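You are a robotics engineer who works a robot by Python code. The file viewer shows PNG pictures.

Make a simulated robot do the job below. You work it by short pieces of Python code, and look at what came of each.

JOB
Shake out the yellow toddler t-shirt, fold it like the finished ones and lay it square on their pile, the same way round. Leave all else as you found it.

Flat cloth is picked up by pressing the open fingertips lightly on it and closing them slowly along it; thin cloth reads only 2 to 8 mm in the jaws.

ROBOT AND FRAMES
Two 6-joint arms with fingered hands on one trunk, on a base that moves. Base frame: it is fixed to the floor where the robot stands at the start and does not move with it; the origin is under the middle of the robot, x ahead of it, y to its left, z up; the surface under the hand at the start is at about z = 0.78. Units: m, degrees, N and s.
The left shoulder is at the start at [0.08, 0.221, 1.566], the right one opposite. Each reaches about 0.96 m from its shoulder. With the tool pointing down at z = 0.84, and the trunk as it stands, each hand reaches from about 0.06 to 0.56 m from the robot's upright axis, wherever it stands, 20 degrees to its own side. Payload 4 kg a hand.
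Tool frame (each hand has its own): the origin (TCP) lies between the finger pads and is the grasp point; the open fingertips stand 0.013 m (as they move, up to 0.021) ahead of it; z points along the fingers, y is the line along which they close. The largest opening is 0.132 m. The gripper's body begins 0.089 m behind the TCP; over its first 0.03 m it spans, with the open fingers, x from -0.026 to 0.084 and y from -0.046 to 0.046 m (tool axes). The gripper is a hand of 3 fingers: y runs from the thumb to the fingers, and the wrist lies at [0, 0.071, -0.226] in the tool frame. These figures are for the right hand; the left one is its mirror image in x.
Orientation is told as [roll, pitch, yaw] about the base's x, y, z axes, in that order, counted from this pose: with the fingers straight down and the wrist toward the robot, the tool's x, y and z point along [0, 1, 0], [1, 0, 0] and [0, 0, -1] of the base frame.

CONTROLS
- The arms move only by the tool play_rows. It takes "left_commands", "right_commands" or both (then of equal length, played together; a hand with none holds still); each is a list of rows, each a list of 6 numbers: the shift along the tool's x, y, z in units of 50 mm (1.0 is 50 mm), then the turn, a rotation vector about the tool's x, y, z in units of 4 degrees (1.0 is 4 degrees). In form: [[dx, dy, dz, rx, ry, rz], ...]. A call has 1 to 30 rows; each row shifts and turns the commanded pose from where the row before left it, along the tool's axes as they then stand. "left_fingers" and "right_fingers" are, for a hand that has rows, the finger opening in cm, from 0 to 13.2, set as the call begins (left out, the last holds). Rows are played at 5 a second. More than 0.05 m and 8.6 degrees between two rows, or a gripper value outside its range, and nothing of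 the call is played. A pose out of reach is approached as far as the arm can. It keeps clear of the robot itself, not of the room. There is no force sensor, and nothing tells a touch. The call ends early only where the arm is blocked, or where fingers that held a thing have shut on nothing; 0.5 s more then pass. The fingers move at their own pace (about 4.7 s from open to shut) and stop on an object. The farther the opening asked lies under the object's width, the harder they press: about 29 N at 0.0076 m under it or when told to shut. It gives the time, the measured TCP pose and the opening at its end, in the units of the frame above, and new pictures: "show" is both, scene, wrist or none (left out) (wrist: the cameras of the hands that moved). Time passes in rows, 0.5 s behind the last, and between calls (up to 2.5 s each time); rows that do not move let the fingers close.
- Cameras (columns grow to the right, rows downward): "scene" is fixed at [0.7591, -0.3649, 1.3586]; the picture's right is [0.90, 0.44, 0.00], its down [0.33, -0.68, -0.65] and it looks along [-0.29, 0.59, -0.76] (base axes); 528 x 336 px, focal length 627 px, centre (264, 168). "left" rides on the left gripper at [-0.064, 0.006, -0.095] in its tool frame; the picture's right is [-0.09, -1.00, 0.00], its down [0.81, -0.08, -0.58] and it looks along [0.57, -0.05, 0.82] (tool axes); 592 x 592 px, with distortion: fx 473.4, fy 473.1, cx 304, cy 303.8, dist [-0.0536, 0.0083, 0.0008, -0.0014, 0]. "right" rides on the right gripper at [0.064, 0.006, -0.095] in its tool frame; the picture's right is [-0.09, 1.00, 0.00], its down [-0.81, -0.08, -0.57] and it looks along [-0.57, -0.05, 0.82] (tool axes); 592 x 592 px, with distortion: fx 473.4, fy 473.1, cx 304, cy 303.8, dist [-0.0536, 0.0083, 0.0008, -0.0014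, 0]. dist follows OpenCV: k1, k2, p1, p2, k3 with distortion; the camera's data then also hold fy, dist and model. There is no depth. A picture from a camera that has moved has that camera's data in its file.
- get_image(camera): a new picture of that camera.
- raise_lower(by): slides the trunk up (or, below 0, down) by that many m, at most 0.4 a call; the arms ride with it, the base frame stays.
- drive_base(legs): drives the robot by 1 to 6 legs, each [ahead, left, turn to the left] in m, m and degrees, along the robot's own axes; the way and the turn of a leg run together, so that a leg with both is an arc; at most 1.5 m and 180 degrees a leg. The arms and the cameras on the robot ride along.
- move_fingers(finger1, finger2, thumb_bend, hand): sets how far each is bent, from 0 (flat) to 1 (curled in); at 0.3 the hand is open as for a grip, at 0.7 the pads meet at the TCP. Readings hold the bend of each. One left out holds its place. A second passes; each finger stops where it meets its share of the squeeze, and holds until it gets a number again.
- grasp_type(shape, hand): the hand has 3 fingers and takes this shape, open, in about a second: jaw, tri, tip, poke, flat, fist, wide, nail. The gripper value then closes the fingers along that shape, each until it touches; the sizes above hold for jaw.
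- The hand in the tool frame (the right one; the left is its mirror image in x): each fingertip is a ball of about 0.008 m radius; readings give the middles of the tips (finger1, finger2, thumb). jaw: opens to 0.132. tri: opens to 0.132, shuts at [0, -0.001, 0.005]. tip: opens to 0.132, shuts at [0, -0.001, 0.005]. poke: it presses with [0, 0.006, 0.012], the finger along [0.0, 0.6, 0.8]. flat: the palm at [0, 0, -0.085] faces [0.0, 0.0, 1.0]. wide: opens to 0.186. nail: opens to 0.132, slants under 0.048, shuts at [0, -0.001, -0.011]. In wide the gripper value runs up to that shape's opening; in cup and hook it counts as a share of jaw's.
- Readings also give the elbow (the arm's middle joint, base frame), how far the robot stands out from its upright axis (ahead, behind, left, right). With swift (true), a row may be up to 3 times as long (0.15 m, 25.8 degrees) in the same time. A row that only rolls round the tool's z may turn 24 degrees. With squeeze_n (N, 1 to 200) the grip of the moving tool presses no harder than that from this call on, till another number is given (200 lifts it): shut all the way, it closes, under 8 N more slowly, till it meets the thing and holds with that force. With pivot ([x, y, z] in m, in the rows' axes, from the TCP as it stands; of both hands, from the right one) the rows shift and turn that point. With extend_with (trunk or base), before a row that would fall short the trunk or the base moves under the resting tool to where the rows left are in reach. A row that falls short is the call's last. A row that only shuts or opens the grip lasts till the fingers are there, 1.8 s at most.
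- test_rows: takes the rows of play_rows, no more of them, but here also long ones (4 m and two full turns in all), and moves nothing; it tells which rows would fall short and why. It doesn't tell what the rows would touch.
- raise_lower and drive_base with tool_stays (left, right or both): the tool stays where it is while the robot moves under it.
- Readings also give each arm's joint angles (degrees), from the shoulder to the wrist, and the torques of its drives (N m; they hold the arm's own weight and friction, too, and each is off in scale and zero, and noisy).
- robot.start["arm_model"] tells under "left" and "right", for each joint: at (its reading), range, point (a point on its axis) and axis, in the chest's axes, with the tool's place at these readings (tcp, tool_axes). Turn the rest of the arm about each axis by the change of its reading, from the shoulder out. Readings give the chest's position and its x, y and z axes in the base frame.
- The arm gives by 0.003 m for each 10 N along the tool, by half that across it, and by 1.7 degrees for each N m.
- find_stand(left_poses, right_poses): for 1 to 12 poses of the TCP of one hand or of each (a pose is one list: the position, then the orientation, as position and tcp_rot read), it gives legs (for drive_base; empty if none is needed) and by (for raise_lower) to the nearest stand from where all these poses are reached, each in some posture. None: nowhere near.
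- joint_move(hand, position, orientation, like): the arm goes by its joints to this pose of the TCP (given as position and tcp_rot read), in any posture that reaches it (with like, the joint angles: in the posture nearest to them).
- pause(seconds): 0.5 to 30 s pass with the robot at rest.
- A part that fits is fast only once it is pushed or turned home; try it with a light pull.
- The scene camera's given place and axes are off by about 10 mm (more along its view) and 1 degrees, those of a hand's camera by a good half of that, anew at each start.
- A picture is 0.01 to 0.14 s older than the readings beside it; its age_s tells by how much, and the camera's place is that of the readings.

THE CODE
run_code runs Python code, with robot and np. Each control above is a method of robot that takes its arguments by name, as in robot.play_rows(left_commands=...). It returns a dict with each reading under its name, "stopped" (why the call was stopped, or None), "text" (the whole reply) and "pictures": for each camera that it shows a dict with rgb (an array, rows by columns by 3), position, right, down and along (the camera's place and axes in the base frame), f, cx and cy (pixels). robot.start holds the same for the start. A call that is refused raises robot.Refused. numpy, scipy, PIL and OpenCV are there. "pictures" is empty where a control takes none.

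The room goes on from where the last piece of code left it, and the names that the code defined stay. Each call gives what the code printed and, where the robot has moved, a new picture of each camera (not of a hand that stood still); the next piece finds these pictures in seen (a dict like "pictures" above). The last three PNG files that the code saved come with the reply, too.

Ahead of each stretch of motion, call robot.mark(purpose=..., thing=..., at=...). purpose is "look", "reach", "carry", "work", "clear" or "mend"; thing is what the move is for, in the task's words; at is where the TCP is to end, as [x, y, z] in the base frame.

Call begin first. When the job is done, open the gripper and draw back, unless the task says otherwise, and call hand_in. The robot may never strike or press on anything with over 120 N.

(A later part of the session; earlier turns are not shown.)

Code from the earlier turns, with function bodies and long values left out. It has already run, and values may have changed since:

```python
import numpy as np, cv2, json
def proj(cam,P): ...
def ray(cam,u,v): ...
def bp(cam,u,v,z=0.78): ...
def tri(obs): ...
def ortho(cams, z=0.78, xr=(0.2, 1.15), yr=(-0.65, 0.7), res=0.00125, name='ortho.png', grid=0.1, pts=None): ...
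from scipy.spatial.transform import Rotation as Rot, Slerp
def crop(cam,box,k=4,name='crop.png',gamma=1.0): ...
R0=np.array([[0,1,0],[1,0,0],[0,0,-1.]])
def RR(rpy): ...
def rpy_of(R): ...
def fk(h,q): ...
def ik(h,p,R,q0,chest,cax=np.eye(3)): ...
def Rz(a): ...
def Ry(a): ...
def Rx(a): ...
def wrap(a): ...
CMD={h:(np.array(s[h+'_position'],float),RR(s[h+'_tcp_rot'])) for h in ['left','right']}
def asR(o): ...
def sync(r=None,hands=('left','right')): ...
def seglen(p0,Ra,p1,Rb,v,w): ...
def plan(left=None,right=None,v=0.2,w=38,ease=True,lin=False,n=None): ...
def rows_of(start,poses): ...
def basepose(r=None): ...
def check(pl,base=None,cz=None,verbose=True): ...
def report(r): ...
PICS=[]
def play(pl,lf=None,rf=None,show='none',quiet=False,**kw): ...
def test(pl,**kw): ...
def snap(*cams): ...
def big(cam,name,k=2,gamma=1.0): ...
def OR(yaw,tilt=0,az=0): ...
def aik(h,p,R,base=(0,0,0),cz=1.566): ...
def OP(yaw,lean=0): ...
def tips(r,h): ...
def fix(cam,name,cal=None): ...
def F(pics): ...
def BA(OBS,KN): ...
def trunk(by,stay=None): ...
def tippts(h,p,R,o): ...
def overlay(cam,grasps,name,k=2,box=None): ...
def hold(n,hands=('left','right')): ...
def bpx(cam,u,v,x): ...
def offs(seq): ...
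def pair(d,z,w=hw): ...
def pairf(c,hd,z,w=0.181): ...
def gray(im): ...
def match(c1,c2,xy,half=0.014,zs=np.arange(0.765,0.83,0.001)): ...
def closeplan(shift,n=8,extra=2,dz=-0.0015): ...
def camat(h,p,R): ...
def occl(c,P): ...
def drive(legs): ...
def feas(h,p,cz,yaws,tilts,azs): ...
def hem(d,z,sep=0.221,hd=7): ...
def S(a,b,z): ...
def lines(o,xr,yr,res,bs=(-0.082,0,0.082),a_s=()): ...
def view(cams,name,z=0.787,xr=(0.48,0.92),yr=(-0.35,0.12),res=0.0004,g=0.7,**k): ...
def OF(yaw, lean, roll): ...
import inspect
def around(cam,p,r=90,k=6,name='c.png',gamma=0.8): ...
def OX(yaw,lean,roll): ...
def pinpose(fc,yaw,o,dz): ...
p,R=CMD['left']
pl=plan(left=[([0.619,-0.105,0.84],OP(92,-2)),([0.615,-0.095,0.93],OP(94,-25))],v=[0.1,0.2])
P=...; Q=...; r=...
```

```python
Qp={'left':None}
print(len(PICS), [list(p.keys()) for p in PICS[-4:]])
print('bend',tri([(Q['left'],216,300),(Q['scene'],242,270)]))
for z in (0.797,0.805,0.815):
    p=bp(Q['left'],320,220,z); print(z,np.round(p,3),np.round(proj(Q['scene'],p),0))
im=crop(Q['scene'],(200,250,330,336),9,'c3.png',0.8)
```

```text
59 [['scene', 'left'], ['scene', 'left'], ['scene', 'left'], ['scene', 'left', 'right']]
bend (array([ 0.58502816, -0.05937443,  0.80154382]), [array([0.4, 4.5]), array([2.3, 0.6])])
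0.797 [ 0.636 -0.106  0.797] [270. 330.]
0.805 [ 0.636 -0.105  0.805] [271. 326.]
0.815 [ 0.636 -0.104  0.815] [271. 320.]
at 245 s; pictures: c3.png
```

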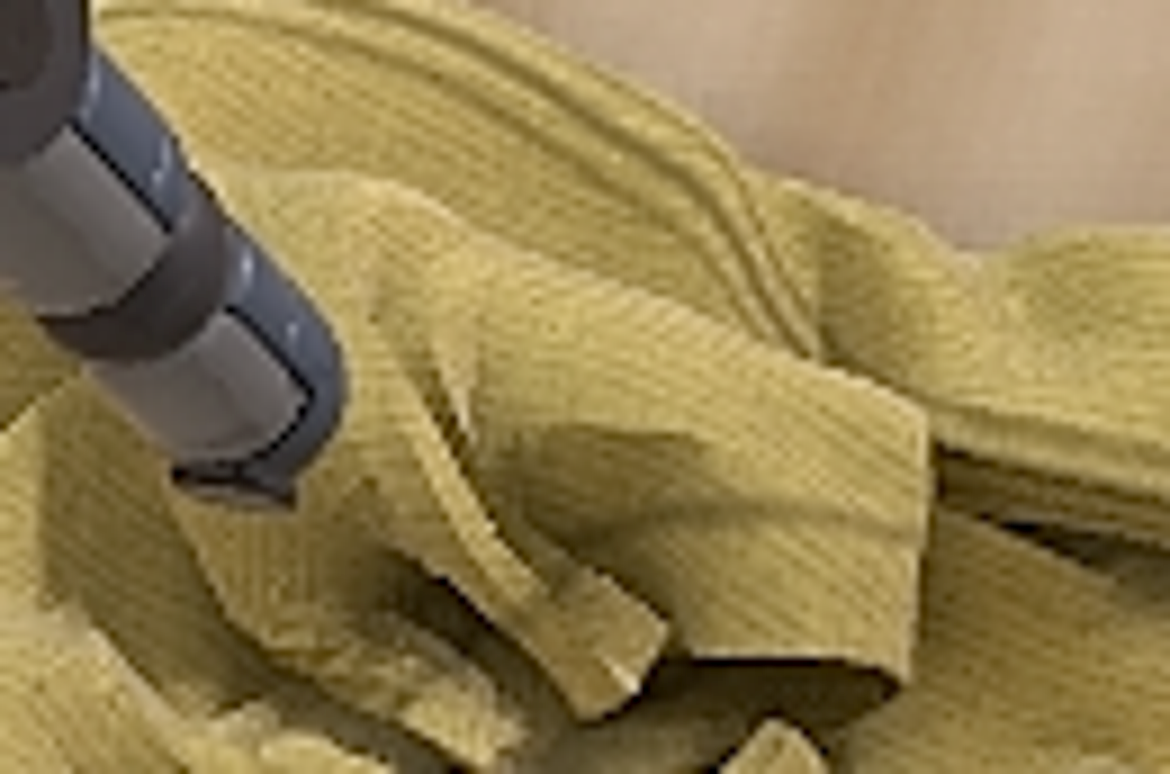

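```python
Qp=F(PICS[-2])
for n,a,b in [('ridge',(322,218),(325,253)),('ridge left',(300,217),(273,241)),('cuff up',(297,165),(247,114)),('left corner',(240,172),(106,168)),('top corner',(350,240),(384,299)),('R sleeve corner',(317,177),(327,140)),('neck R',(392,441),(427,513)),('L shoulder',(157,399),(76,481))]:
    print(n,tri([(Q['left'],*a),(Qp['left'],*b)]))
for n,a,b in [('neck R',(392,441),None),('L shoulder',(157,399),None)]: print(n,bp(Q['left'],*a,0.785))
```

```text
ridge (array([ 0.63701629, -0.10578065,  0.80738407]), [array([0.4, 0. ]), array([-1.,  0.])])
ridge left (array([ 0.63575524, -0.09502347,  0.80198641]), [array([0.1, 0. ]), array([-0.2,  0. ])])
cuff up (array([ 0.66102514, -0.08854589,  0.7990067 ]), [array([-2. , -0.6]), array([5.3, 1.5])])
left corner (array([ 0.65202668, -0.0635214 ,  0.81100657]), [array([0.3, 0.2]), array([-1. , -0.4])])
top corner (array([ 0.62858271, -0.12053462,  0.81004222]), [array([-0.4,  0.1]), array([ 0.9, -0.1])])
R sleeve corner (array([ 0.65724486, -0.10220352,  0.79707262]), [array([ 3.4, -0.1]), array([-8.5,  0.5])])
neck R (array([ 0.52014107, -0.16662685,  0.79561579]), [array([-0.1, -0. ]), array([-0.,  0.])])
L shoulder (array([ 0.52423696, -0.03275511,  0.79094978]), [array([1.3, 0.5]), array([-2.3, -0.3])])
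neck R [ 0.51519091 -0.17002024  0.785     ]
L shoulder [ 0.5218143  -0.03066972  0.785     ]
at 245 s; pictures: none, as the robot has not moved
```

```python
g=np.array([0.619,-0.110,0.807])
overlay(Q['left'],[('left',g,OP(76,0),0.022)],'ov.png',4,(200,140,400,340))
pl=plan(left=[(g+[0,0,0.04],OP(78,-3)),(g,OP(76,0))],v=[0.18,0.08])
if check(pl)>2:
    robot.mark(purpose='mend',thing='yellow t-shirt, lay the left sleeve flat',at=list(g))
    r=play(pl,lf=2.2)
    P=snap('scene','left'); Q1=F(P)
```

```text
left 8 rows; min margin 34.1 at 4 [-39.  19.   0.  83.  34. -81. 117.] end [-39.  20.   0.  75.  36. -79. 113.]
t 247.1 stopped None base [0.1586, 0.0584, -0.2] cz 1.3779
  left [0.6193, -0.1105, 0.8076] [0.0, -0.1, 76.1] open 0.0223 err mm [ 0.3 -0.5  0.6] q [-38.9, 20.1, 0.0, 75.5, 36.4, -78.6, 113.1]
  right [0.7057, -0.3395, 0.9655] [34.9, 0.2, -102.6] open 0.1015 err mm [0.7 0.5 0.5] q [33.8, 5.9, 0.0, 114.9, 50.4, -99.8, 74.6]
at 247 s; pictures: scene, left, ov.png
```

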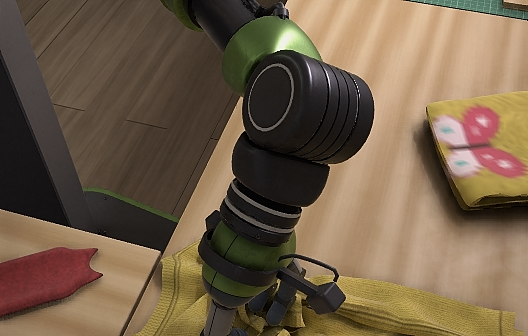

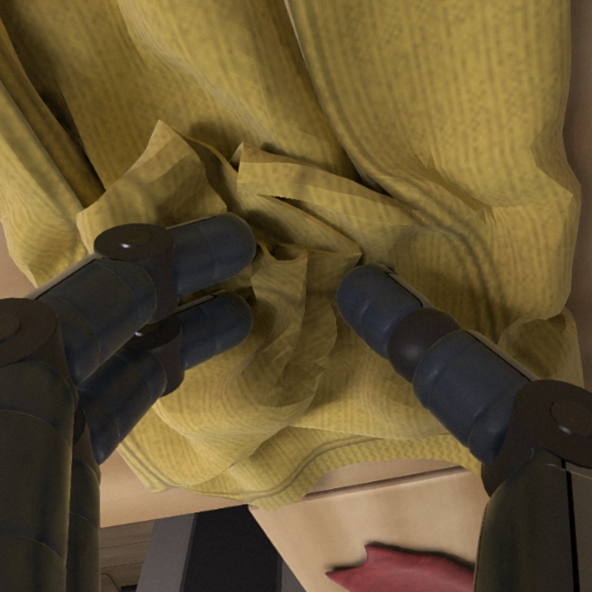

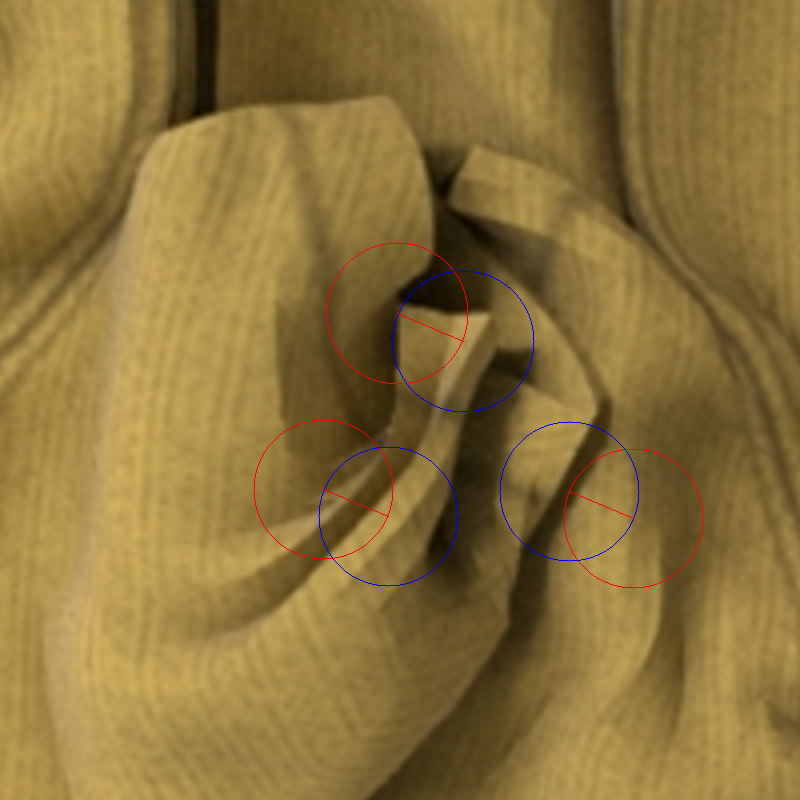

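```python
c=closeplan({'left':0.0},n=4,extra=1,dz=-0.001)
save=CMD['left']; CMD['left']=c['left'][-1]
p2=plan(left=[([0.612,-0.120,0.817],OP(68,0)),([0.595,-0.146,0.815],OP(48,0))],v=0.05,w=25)
CMD['left']=save
pl={'left':c['left']+p2['left']}
if check(pl)>2:
    r=play(pl,lf=0)
    P=snap('scene','left'); Q=F(P)
    around(Q['scene'],[0.60,-0.08,0.81],110,5,'c3.png')
    view([Q['left']],'vl.png',0.795,(0.48,0.72),(-0.25,0.0),0.00025)
```

```text
left 12 rows; min margin 22.9 at 11 [-43.  27.   0.  66.  40. -92.  93.] end [-43.  27.   0.  66.  40. -92.  93.]
t 251.6 stopped None base [0.1586, 0.0584, -0.2] cz 1.3779
  left [0.5957, -0.1464, 0.8155] [0.3, -0.1, 48.4] open 0.0 err mm [ 0.7 -0.4  0.5] q [-42.7, 27.0, 0.0, 66.3, 39.9, -91.8, 93.1]
  right [0.7058, -0.3396, 0.9654] [34.9, 0.2, -102.6] open 0.1015 err mm [0.8 0.4 0.4] q [33.8, 5.9, 0.0, 115.0, 50.4, -99.8, 74.6]
c3.png (138, 177, 358, 336)
at 252 s; pictures: scene, left, c3.png, vl.png
```

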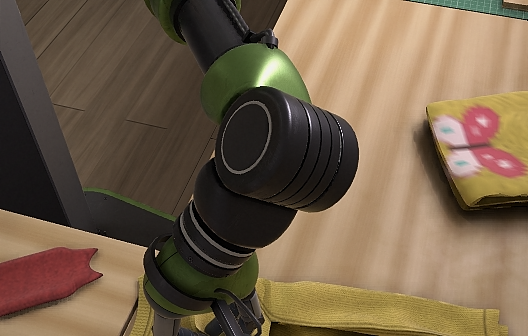

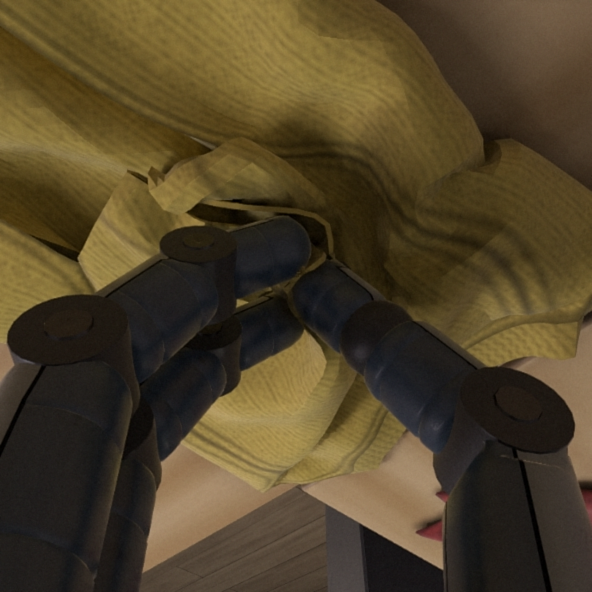

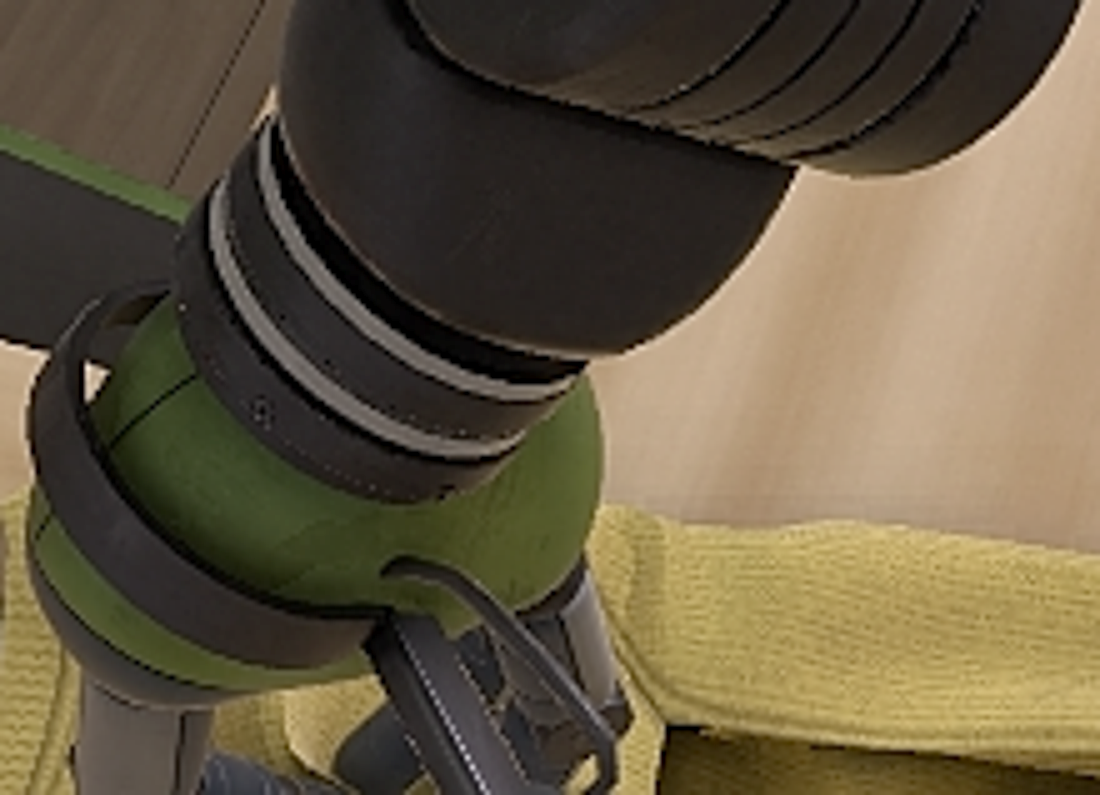

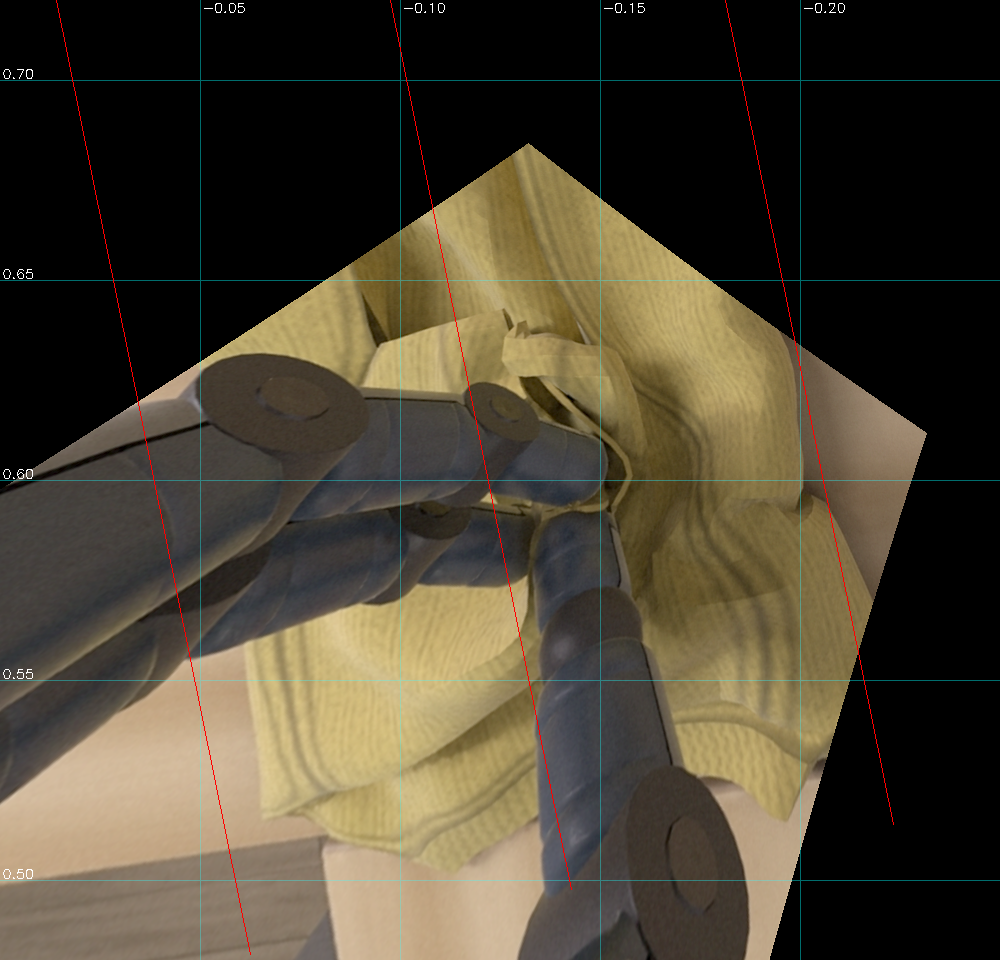

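```python
pl=plan(left=[([0.597,-0.122,0.852],OP(50,-5))],v=0.07)
if check(pl)>2:
    r=play(pl)
    P=snap('scene','left','right'); Q=F(P)
    around(Q['scene'],[0.60,-0.08,0.81],110,5,'c3.png')
    crop(Q['left'],(0,0,592,592),2,'c1.png',0.75)
    crop(Q['right'],(0,200,400,592),3,'c2.png',0.7)
```

```text
left 5 rows; min margin 19.6 at 4 [-41.  21.   0.  82.  40. -95.  96.] end [-41.  21.   0.  82.  40. -95.  96.]
t 253.1 stopped None base [0.1586, 0.0584, -0.2] cz 1.3779
  left [0.5973, -0.1225, 0.8519] [-4.6, 0.1, 50.3] open 0.0 err mm [ 0.3 -0.5 -0.1] q [-40.7, 21.0, 0.0, 81.4, 40.2, -95.2, 95.7]
  right [0.7057, -0.3395, 0.9654] [34.9, 0.2, -102.6] open 0.1015 err mm [0.7 0.5 0.4] q [33.8, 5.9, 0.0, 114.9, 50.5, -99.8, 74.6]
c3.png (138, 177, 358, 336)
at 253 s; pictures: scene, left, c3.png, c1.png, c2.png
```

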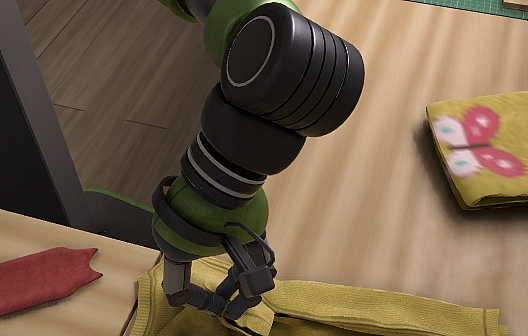

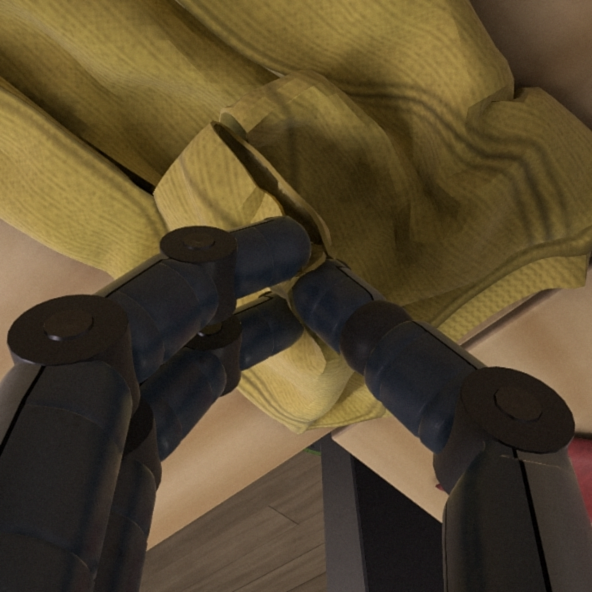

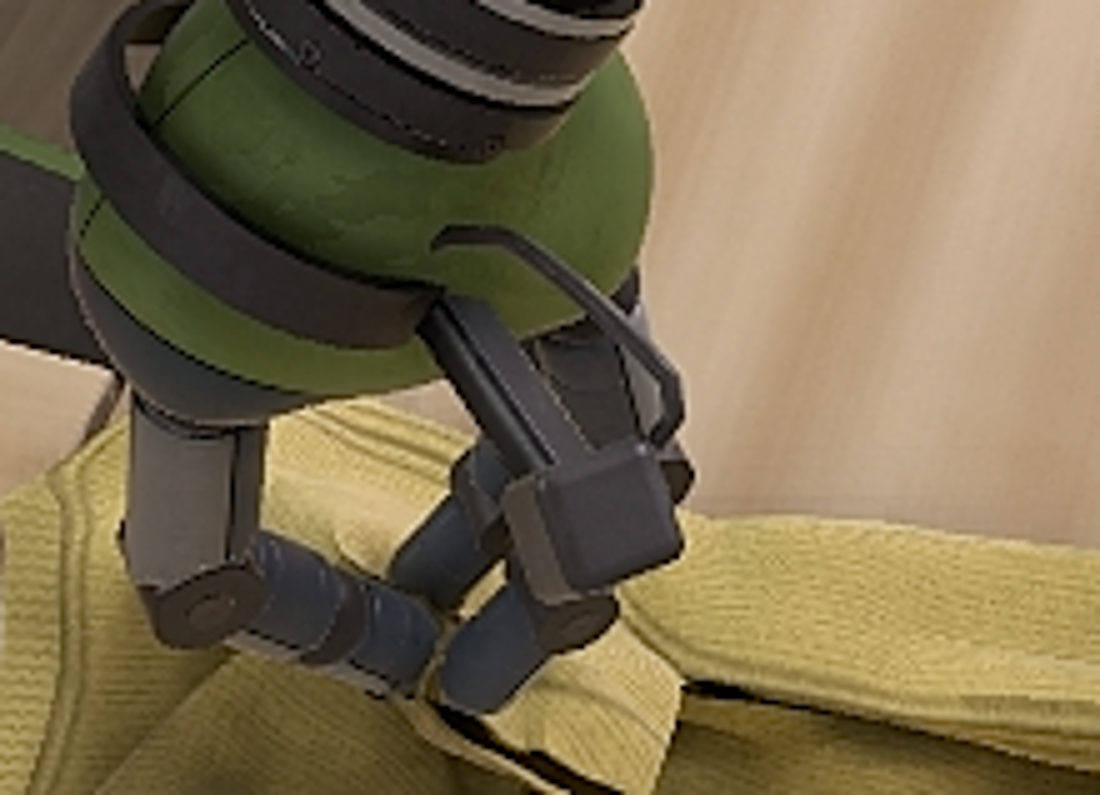

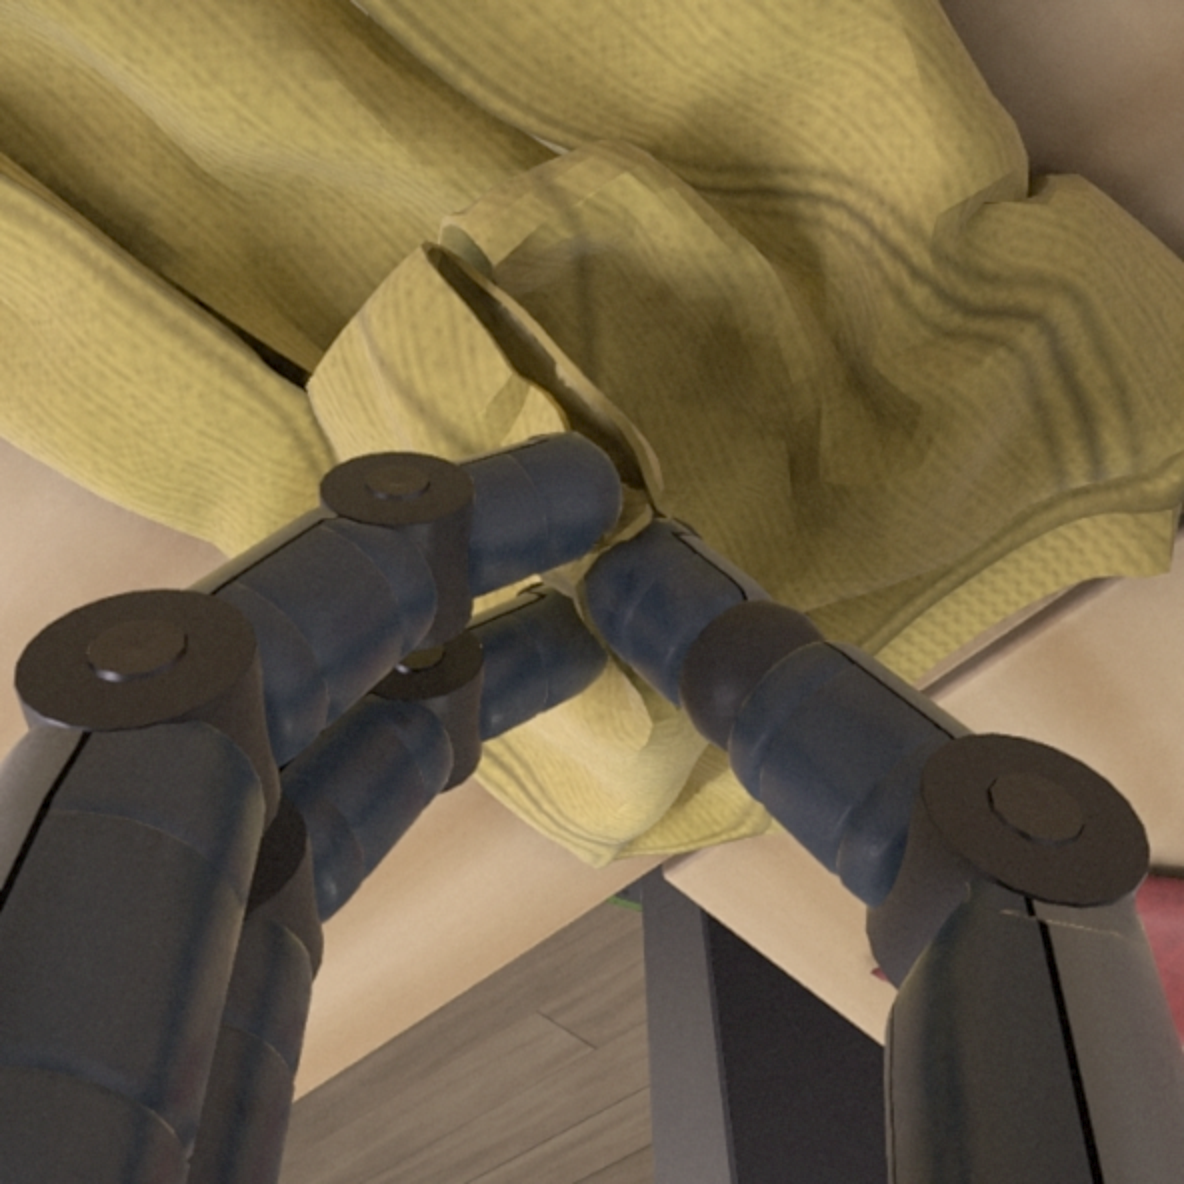

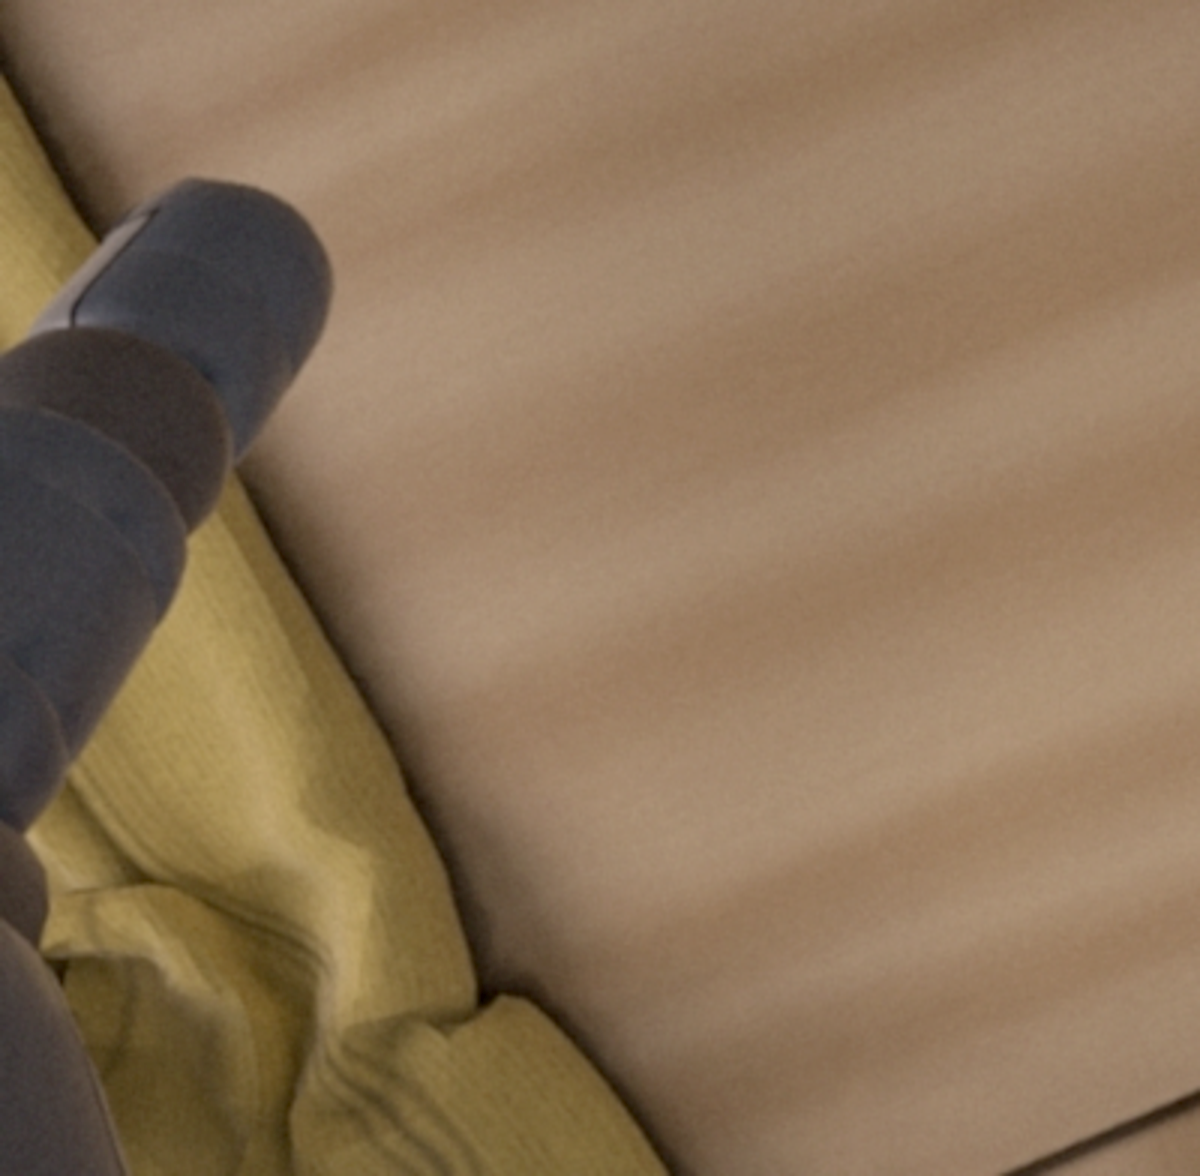

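```python
pl=plan(left=[([0.590,-0.150,0.842],OP(48,-5)),([0.585,-0.163,0.820],OP(46,-4)),([0.584,-0.166,0.808],OP(46,-3))],v=0.06)
if check(pl)>2:
    r=play(pl)
    P=snap('scene','left','right'); Q=F(P)
    around(Q['scene'],[0.60,-0.08,0.81],110,5,'c3.png')
    crop(Q['left'],(0,0,592,592),2,'c1.png',0.75)
    view([Q['left']],'vl.png',0.79,(0.48,0.72),(-0.25,0.0),0.00025)
```

```text
left 7 rows; min margin 20.0 at 0 [-41.  22.   0.  81.  40. -95.  95.] end [-45.  26.   0.  66.  40. -89.  90.]
t 255.0 stopped None base [0.1586, 0.0584, -0.2] cz 1.3779
  left [0.5843, -0.1664, 0.8084] [-2.8, 0.0, 46.2] open 0.0 err mm [ 0.3 -0.4  0.4] q [-45.0, 26.4, 0.0, 65.9, 39.9, -88.7, 90.6]
  right [0.7056, -0.3395, 0.9655] [34.9, 0.2, -102.6] open 0.1015 err mm [0.6 0.5 0.5] q [33.7, 5.9, 0.0, 115.0, 50.4, -99.8, 74.6]
c3.png (138, 177, 358, 336)
at 255 s; pictures: scene, left, c3.png, c1.png, vl.png
```

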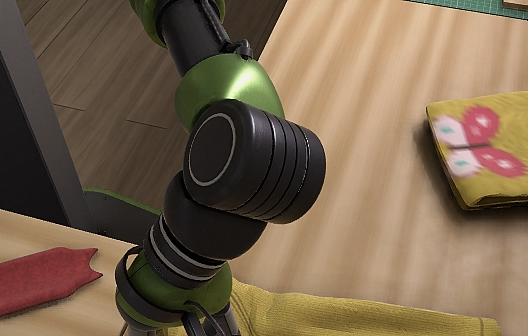

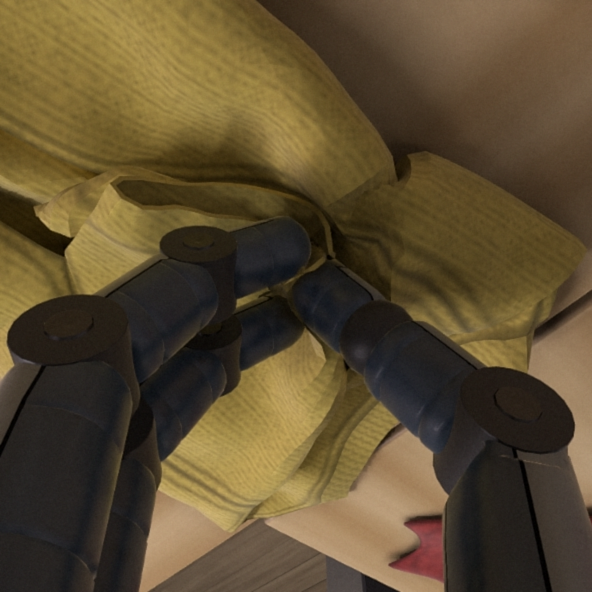

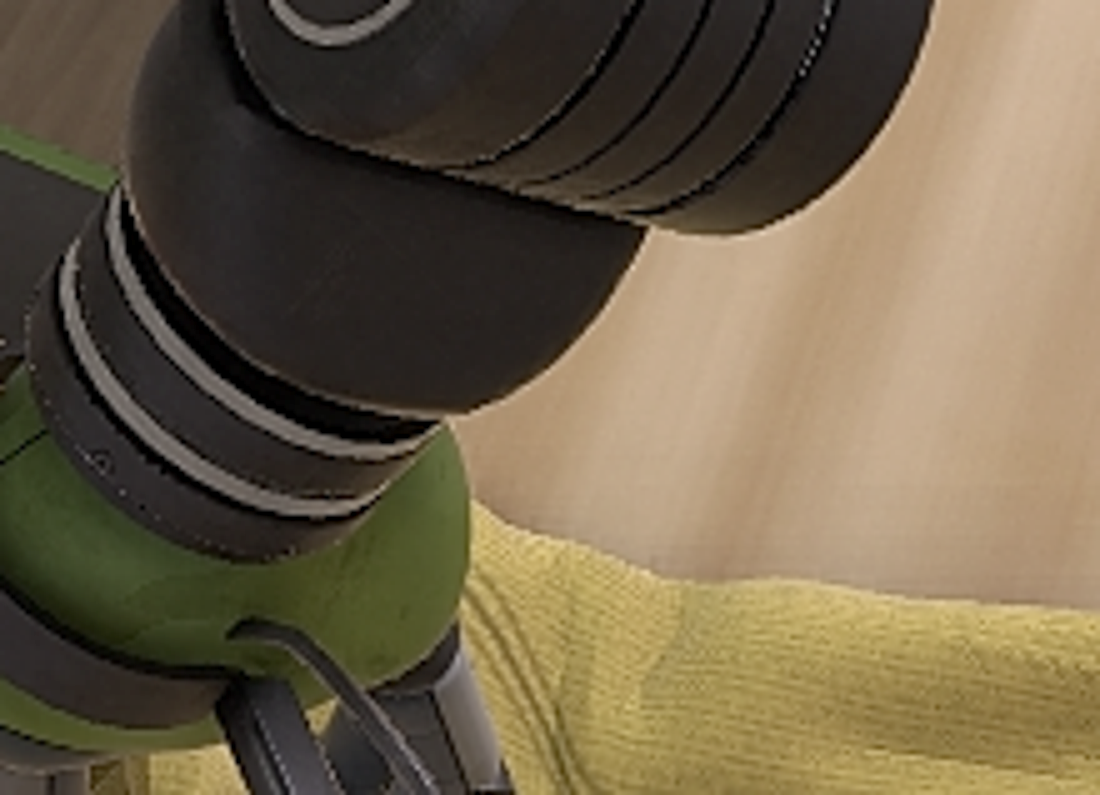

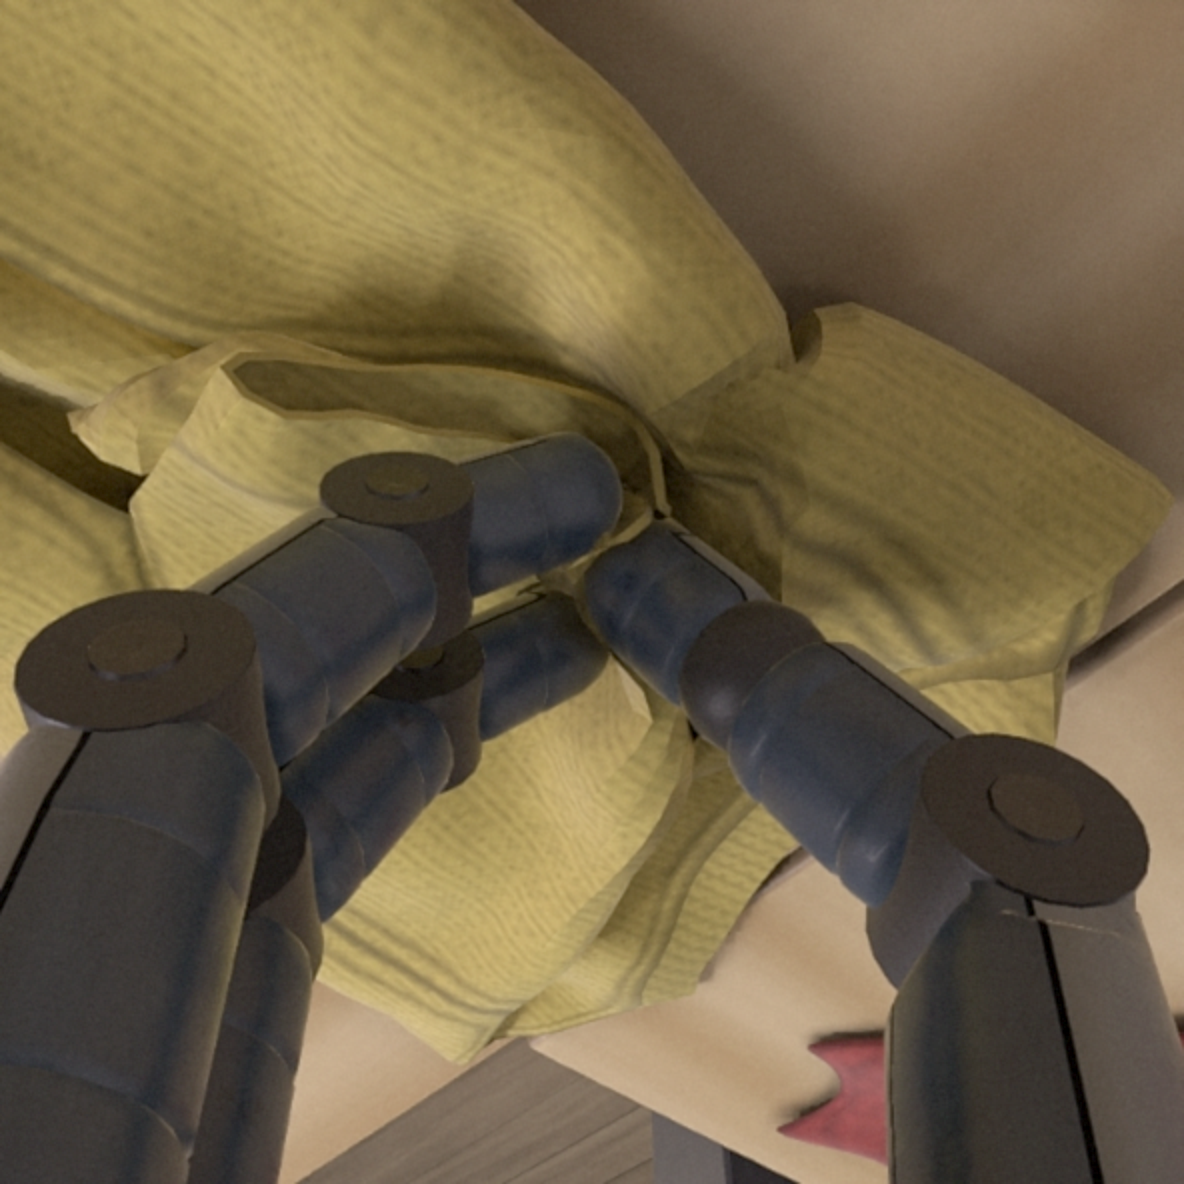

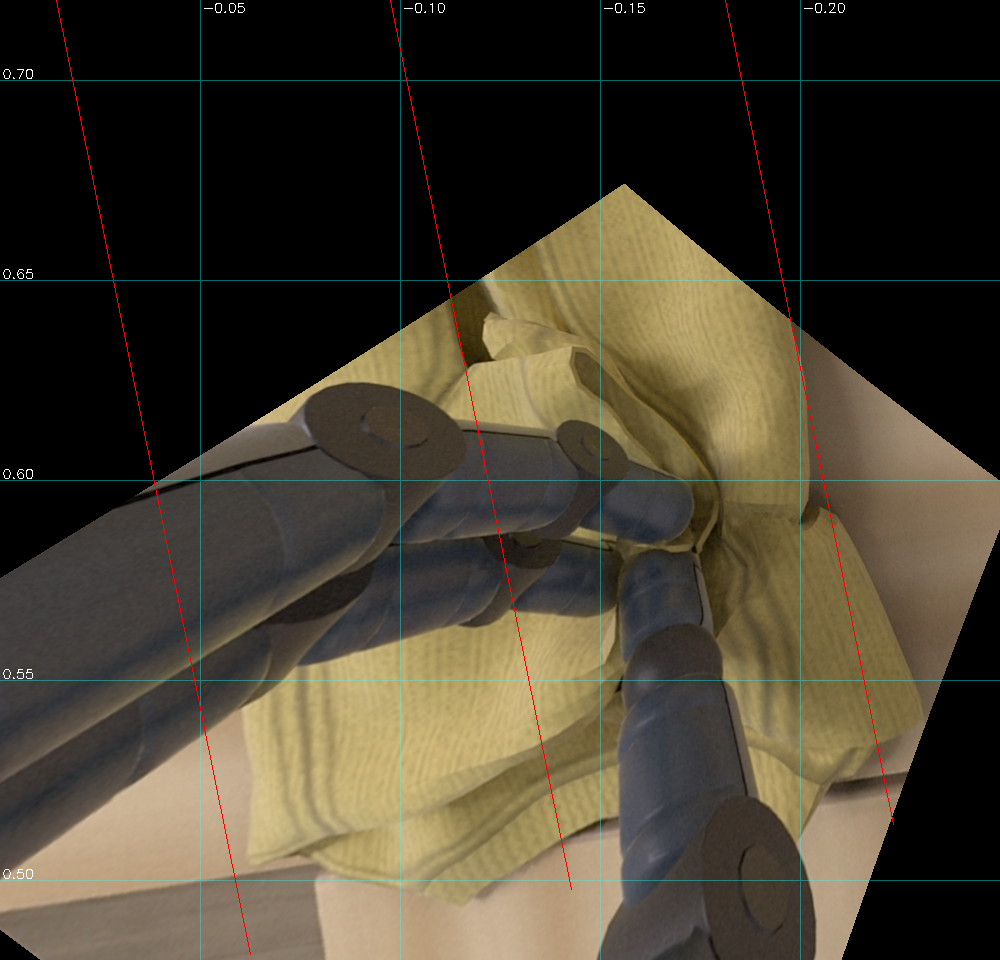

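```python
h_=hold(3,('left',))
p2=plan(left=[([0.586,-0.165,0.835],OP(48,-3)),([0.66,-0.12,0.97],OP(80,-25))],v=[0.07,0.22])
pl={'left':h_['left']+p2['left']}
if check(pl)>2:
    robot.mark(purpose='clear',thing='yellow t-shirt, left sleeve',at=[0.66,-0.12,0.97])
    r=play({'left':pl['left'][:6]},lf=2.0,quiet=True)
    r=play({'left':pl['left'][6:]},lf=7.0)
    P=snap('scene','left','right'); Q=F(P)
    around(Q['scene'],[0.64,-0.08,0.80],130,4,'c3.png')
    view([Q['left']],'vl.png',0.79,(0.47,0.92),(-0.28,0.04),0.00035)
```

```text
left 12 rows; min margin 24.4 at 5 [-45.  25.   0.  74.  39. -91.  96.] end [-42.  18.   0. 104.  22. -80. 118.]
t 259.3 stopped None base [0.1586, 0.0584, -0.2] cz 1.3779
  left [0.6608, -0.1206, 0.9704] [-24.9, -0.1, 80.4] open 0.0693 err mm [ 0.8 -0.6  0.4] q [-42.8, 17.3, 0.0, 103.9, 21.4, -80.0, 118.2]
  right [0.7058, -0.3396, 0.9654] [34.9, 0.2, -102.6] open 0.1015 err mm [0.8 0.4 0.4] q [33.8, 5.9, 0.0, 114.9, 50.4, -99.8, 74.6]
c3.png (155, 178, 415, 336)
at 259 s; pictures: scene, left, c3.png, vl.png
```

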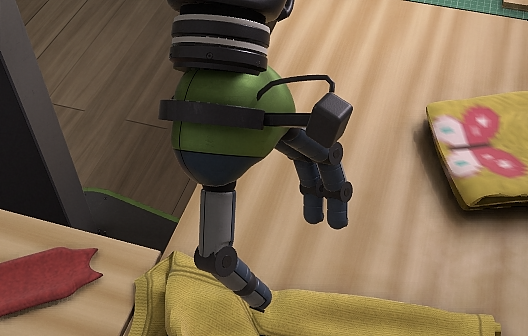

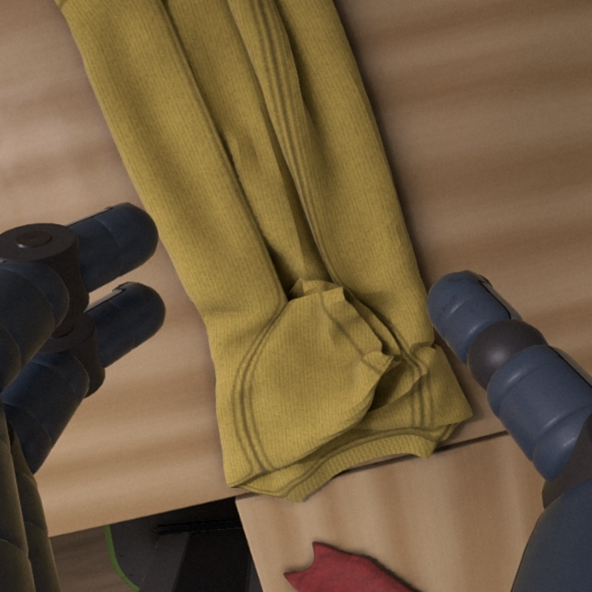

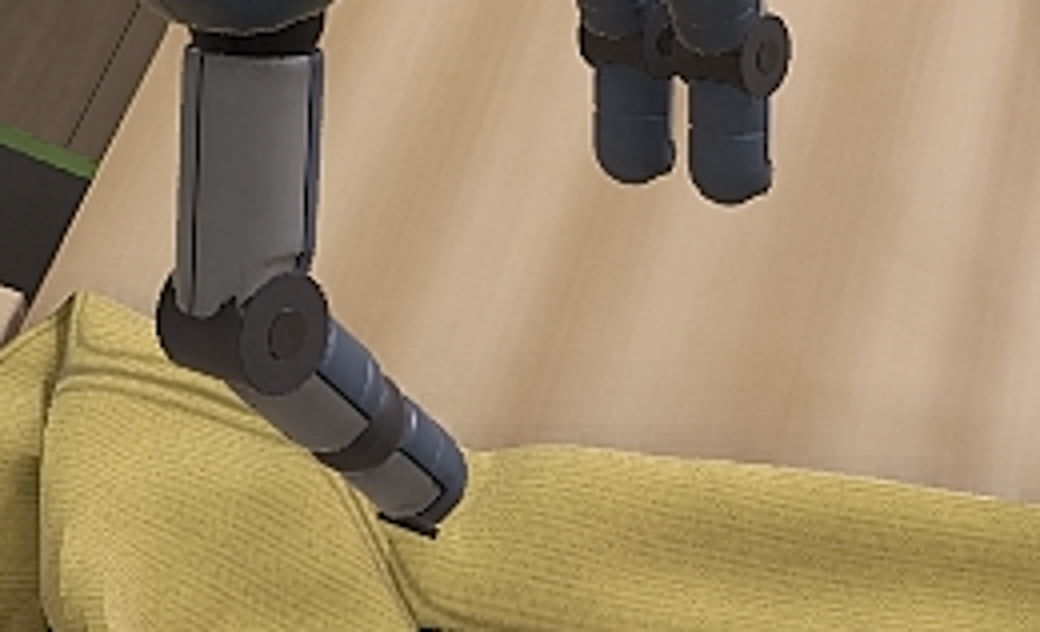

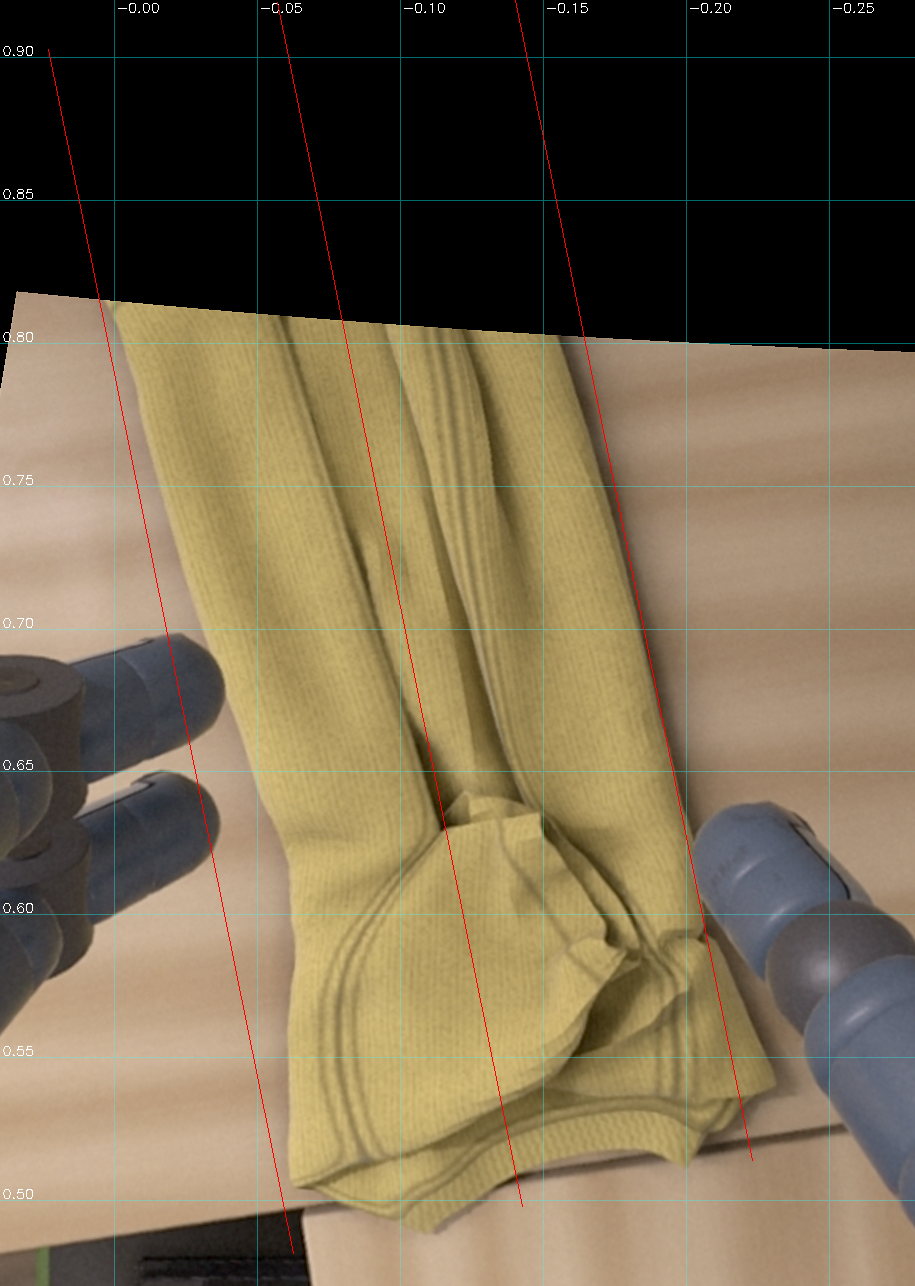

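```python
print('hem L',bp(Q['scene'],497,318,0.788))
def OH(h,hd,pitch,roll):
    """closing line along heading hd (thumb toward the robot); pitch>0 points fingers ahead; roll>0 leans the hand outward"""
    s=1 if h=='left' else -1
    Rr=Rot.from_rotvec(np.array([1,0,0])*np.radians(-s*roll)).as_matrix()
    Rp=Rot.from_rotvec(np.array([0,1,0])*np.radians(-pitch)).as_matrix()
    return Rz(hd)@Rp@Rr@R0
R=OH('left',0,20,20); print(R[:,2].round(2),R[:,1].round(2))
b,c=basepose()
for base,cz in [(b,c),(b,1.30),((0.20,0.058,0),1.378),((0.20,0.058,0),1.30),((0.22,0.058,0),1.34)]:
    print(base,cz)
    for h,ps in (('left',[([0.515,-0.088,0.797],15),([0.67,-0.05,0.96],10),([0.835,-0.01,0.81],15),([0.835,-0.01,0.81],0),([0.835,-0.01,0.81],-10)]),('right',[([0.54,-0.208,0.797],15),([0.70,-0.17,0.96],10),([0.86,-0.13,0.81],15),([0.86,-0.13,0.81],0),([0.86,-0.13,0.81],-10)])):
        print('  ',h,[round(float(aik(h,np.array(p),OH(h,14,pt,20),base,cz)[0][1]),1) for p,pt in ps])
```

```text
hem L [0.83096398 0.00618612 0.788     ]
[ 0.32 -0.34 -0.88] [0.94 0.   0.34]
(0.1586, 0.0584, -0.2) 1.3779
   left [17.9, -9.4, 24.6, -5.0, -8.5]
   right [-15.5, -37.6, -2.8, -8.2, -11.9]
(0.1586, 0.0584, -0.2) 1.3
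   left [6.9, -17.3, 9.1, -1.8, -5.2]
   right [-28.6, -48.2, -1.1, -5.0, -8.8]
(0.2, 0.058, 0) 1.378
   left [19.8, -10.1, 16.3, -1.6, -5.0]
   right [-15.2, -41.0, 4.3, -4.4, -8.2]
(0.2, 0.058, 0) 1.3
   left [8.6, -18.2, 4.3, 1.3, -1.6]
   right [-28.6, -52.2, -10.9, -1.1, -4.9]
(0.22, 0.058, 0) 1.34
   left [15.5, -14.4, 8.2, 4.5, -1.6]
   right [-21.3, -48.1, -7.3, -2.2, -4.7]
at 259 s; pictures: none, as the robot has not moved
```

```python
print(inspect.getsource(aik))
for h in ('left','right'):
    m=robot.start['arm_model'][h]
    print(h,[ (j['range']) for j in (m['joints'] if isinstance(m,dict) and 'joints' in m else m)])
for h,p in (('left',[0.515,-0.088,0.797]),('right',[0.54,-0.208,0.797])):
    for cz in (1.378,1.48,1.58):
        q,mg=aik(h,np.array(p),OH(h,14,15,20),b,cz)[0]; print(h,cz,None if q is None else q.round(0),round(mg,1))
```

```text
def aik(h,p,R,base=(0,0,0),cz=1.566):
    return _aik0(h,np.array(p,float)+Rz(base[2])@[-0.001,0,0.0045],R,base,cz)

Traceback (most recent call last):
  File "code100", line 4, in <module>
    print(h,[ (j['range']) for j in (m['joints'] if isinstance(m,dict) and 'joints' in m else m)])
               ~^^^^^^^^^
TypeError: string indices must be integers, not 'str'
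at 259 s; pictures: none, as the robot has not moved
```

```python
print(robot.start['arm_model']['left'])
for h,p in (('left',[0.515,-0.088,0.797]),('right',[0.54,-0.208,0.797])):
    for cz in (1.378,1.48,1.58):
        q,mg=aik(h,np.array(p),OH(h,14,15,20),b,cz)[0]; print(h,cz,None if q is None else q.round(0),round(mg,1))
```

```text
{'at': [0.03, 39.22, 0.0, 35.83, -0.03, -114.94, -0.02], 'range': [[-107.0, 107.0], [-66.0, 124.0], [0.0, 0.0], [2.0, 147.0], [-164.0, 164.0], [-115.0, 115.0], [-172.0, 172.0]], 'point': [[0.0741, 0.2203, 0.1041], [0.0745, 0.2203, 0.0005], [0.1459, 0.2204, -0.0864], [0.3419, 0.2206, -0.2651], [0.4381, 0.2206, -0.3297], [0.663, 0.2208, -0.3889], [0.6183, 0.2208, -0.4427]], 'axis': [[-0.0035, -0.0003, 1.0], [0.0006, -1.0, -0.0003], [0.0, 0.0, 0.0], [0.0006, -1.0, -0.0003], [-0.9671, -0.0006, 0.2546], [0.0004, -1.0, -0.0009], [0.6386, -0.0004, 0.7695]], 'slides': [False, False, False, False, False, False, False], 'tcp': [0.5935, 0.2209, -0.6149], 'tool_axes': [[-0.0002, 1.0, 0.0007], [1.0, 0.0002, 0.0054], [0.0054, 0.0007, -1.0]]}
left 1.378 [-47.   2.   0.  97.  31. -97.  56.] 17.9
left 1.48 [-47.   4.   0.  79.  31. -82.  47.] 32.8
left 1.58 [-47.  11.   0.  50.  34. -65.  36.] 48.0
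right 1.378 [  19.   -4.    0.  104.   -1. -130.  -43.] -15.5
right 1.48 [  19.   -3.    0.   86.   -1. -113.  -43.] 1.7
right 1.58 [ 19.   4.   0.  60.  -1. -94. -43.] 20.7
at 259 s; pictures: none, as the robot has not moved
```

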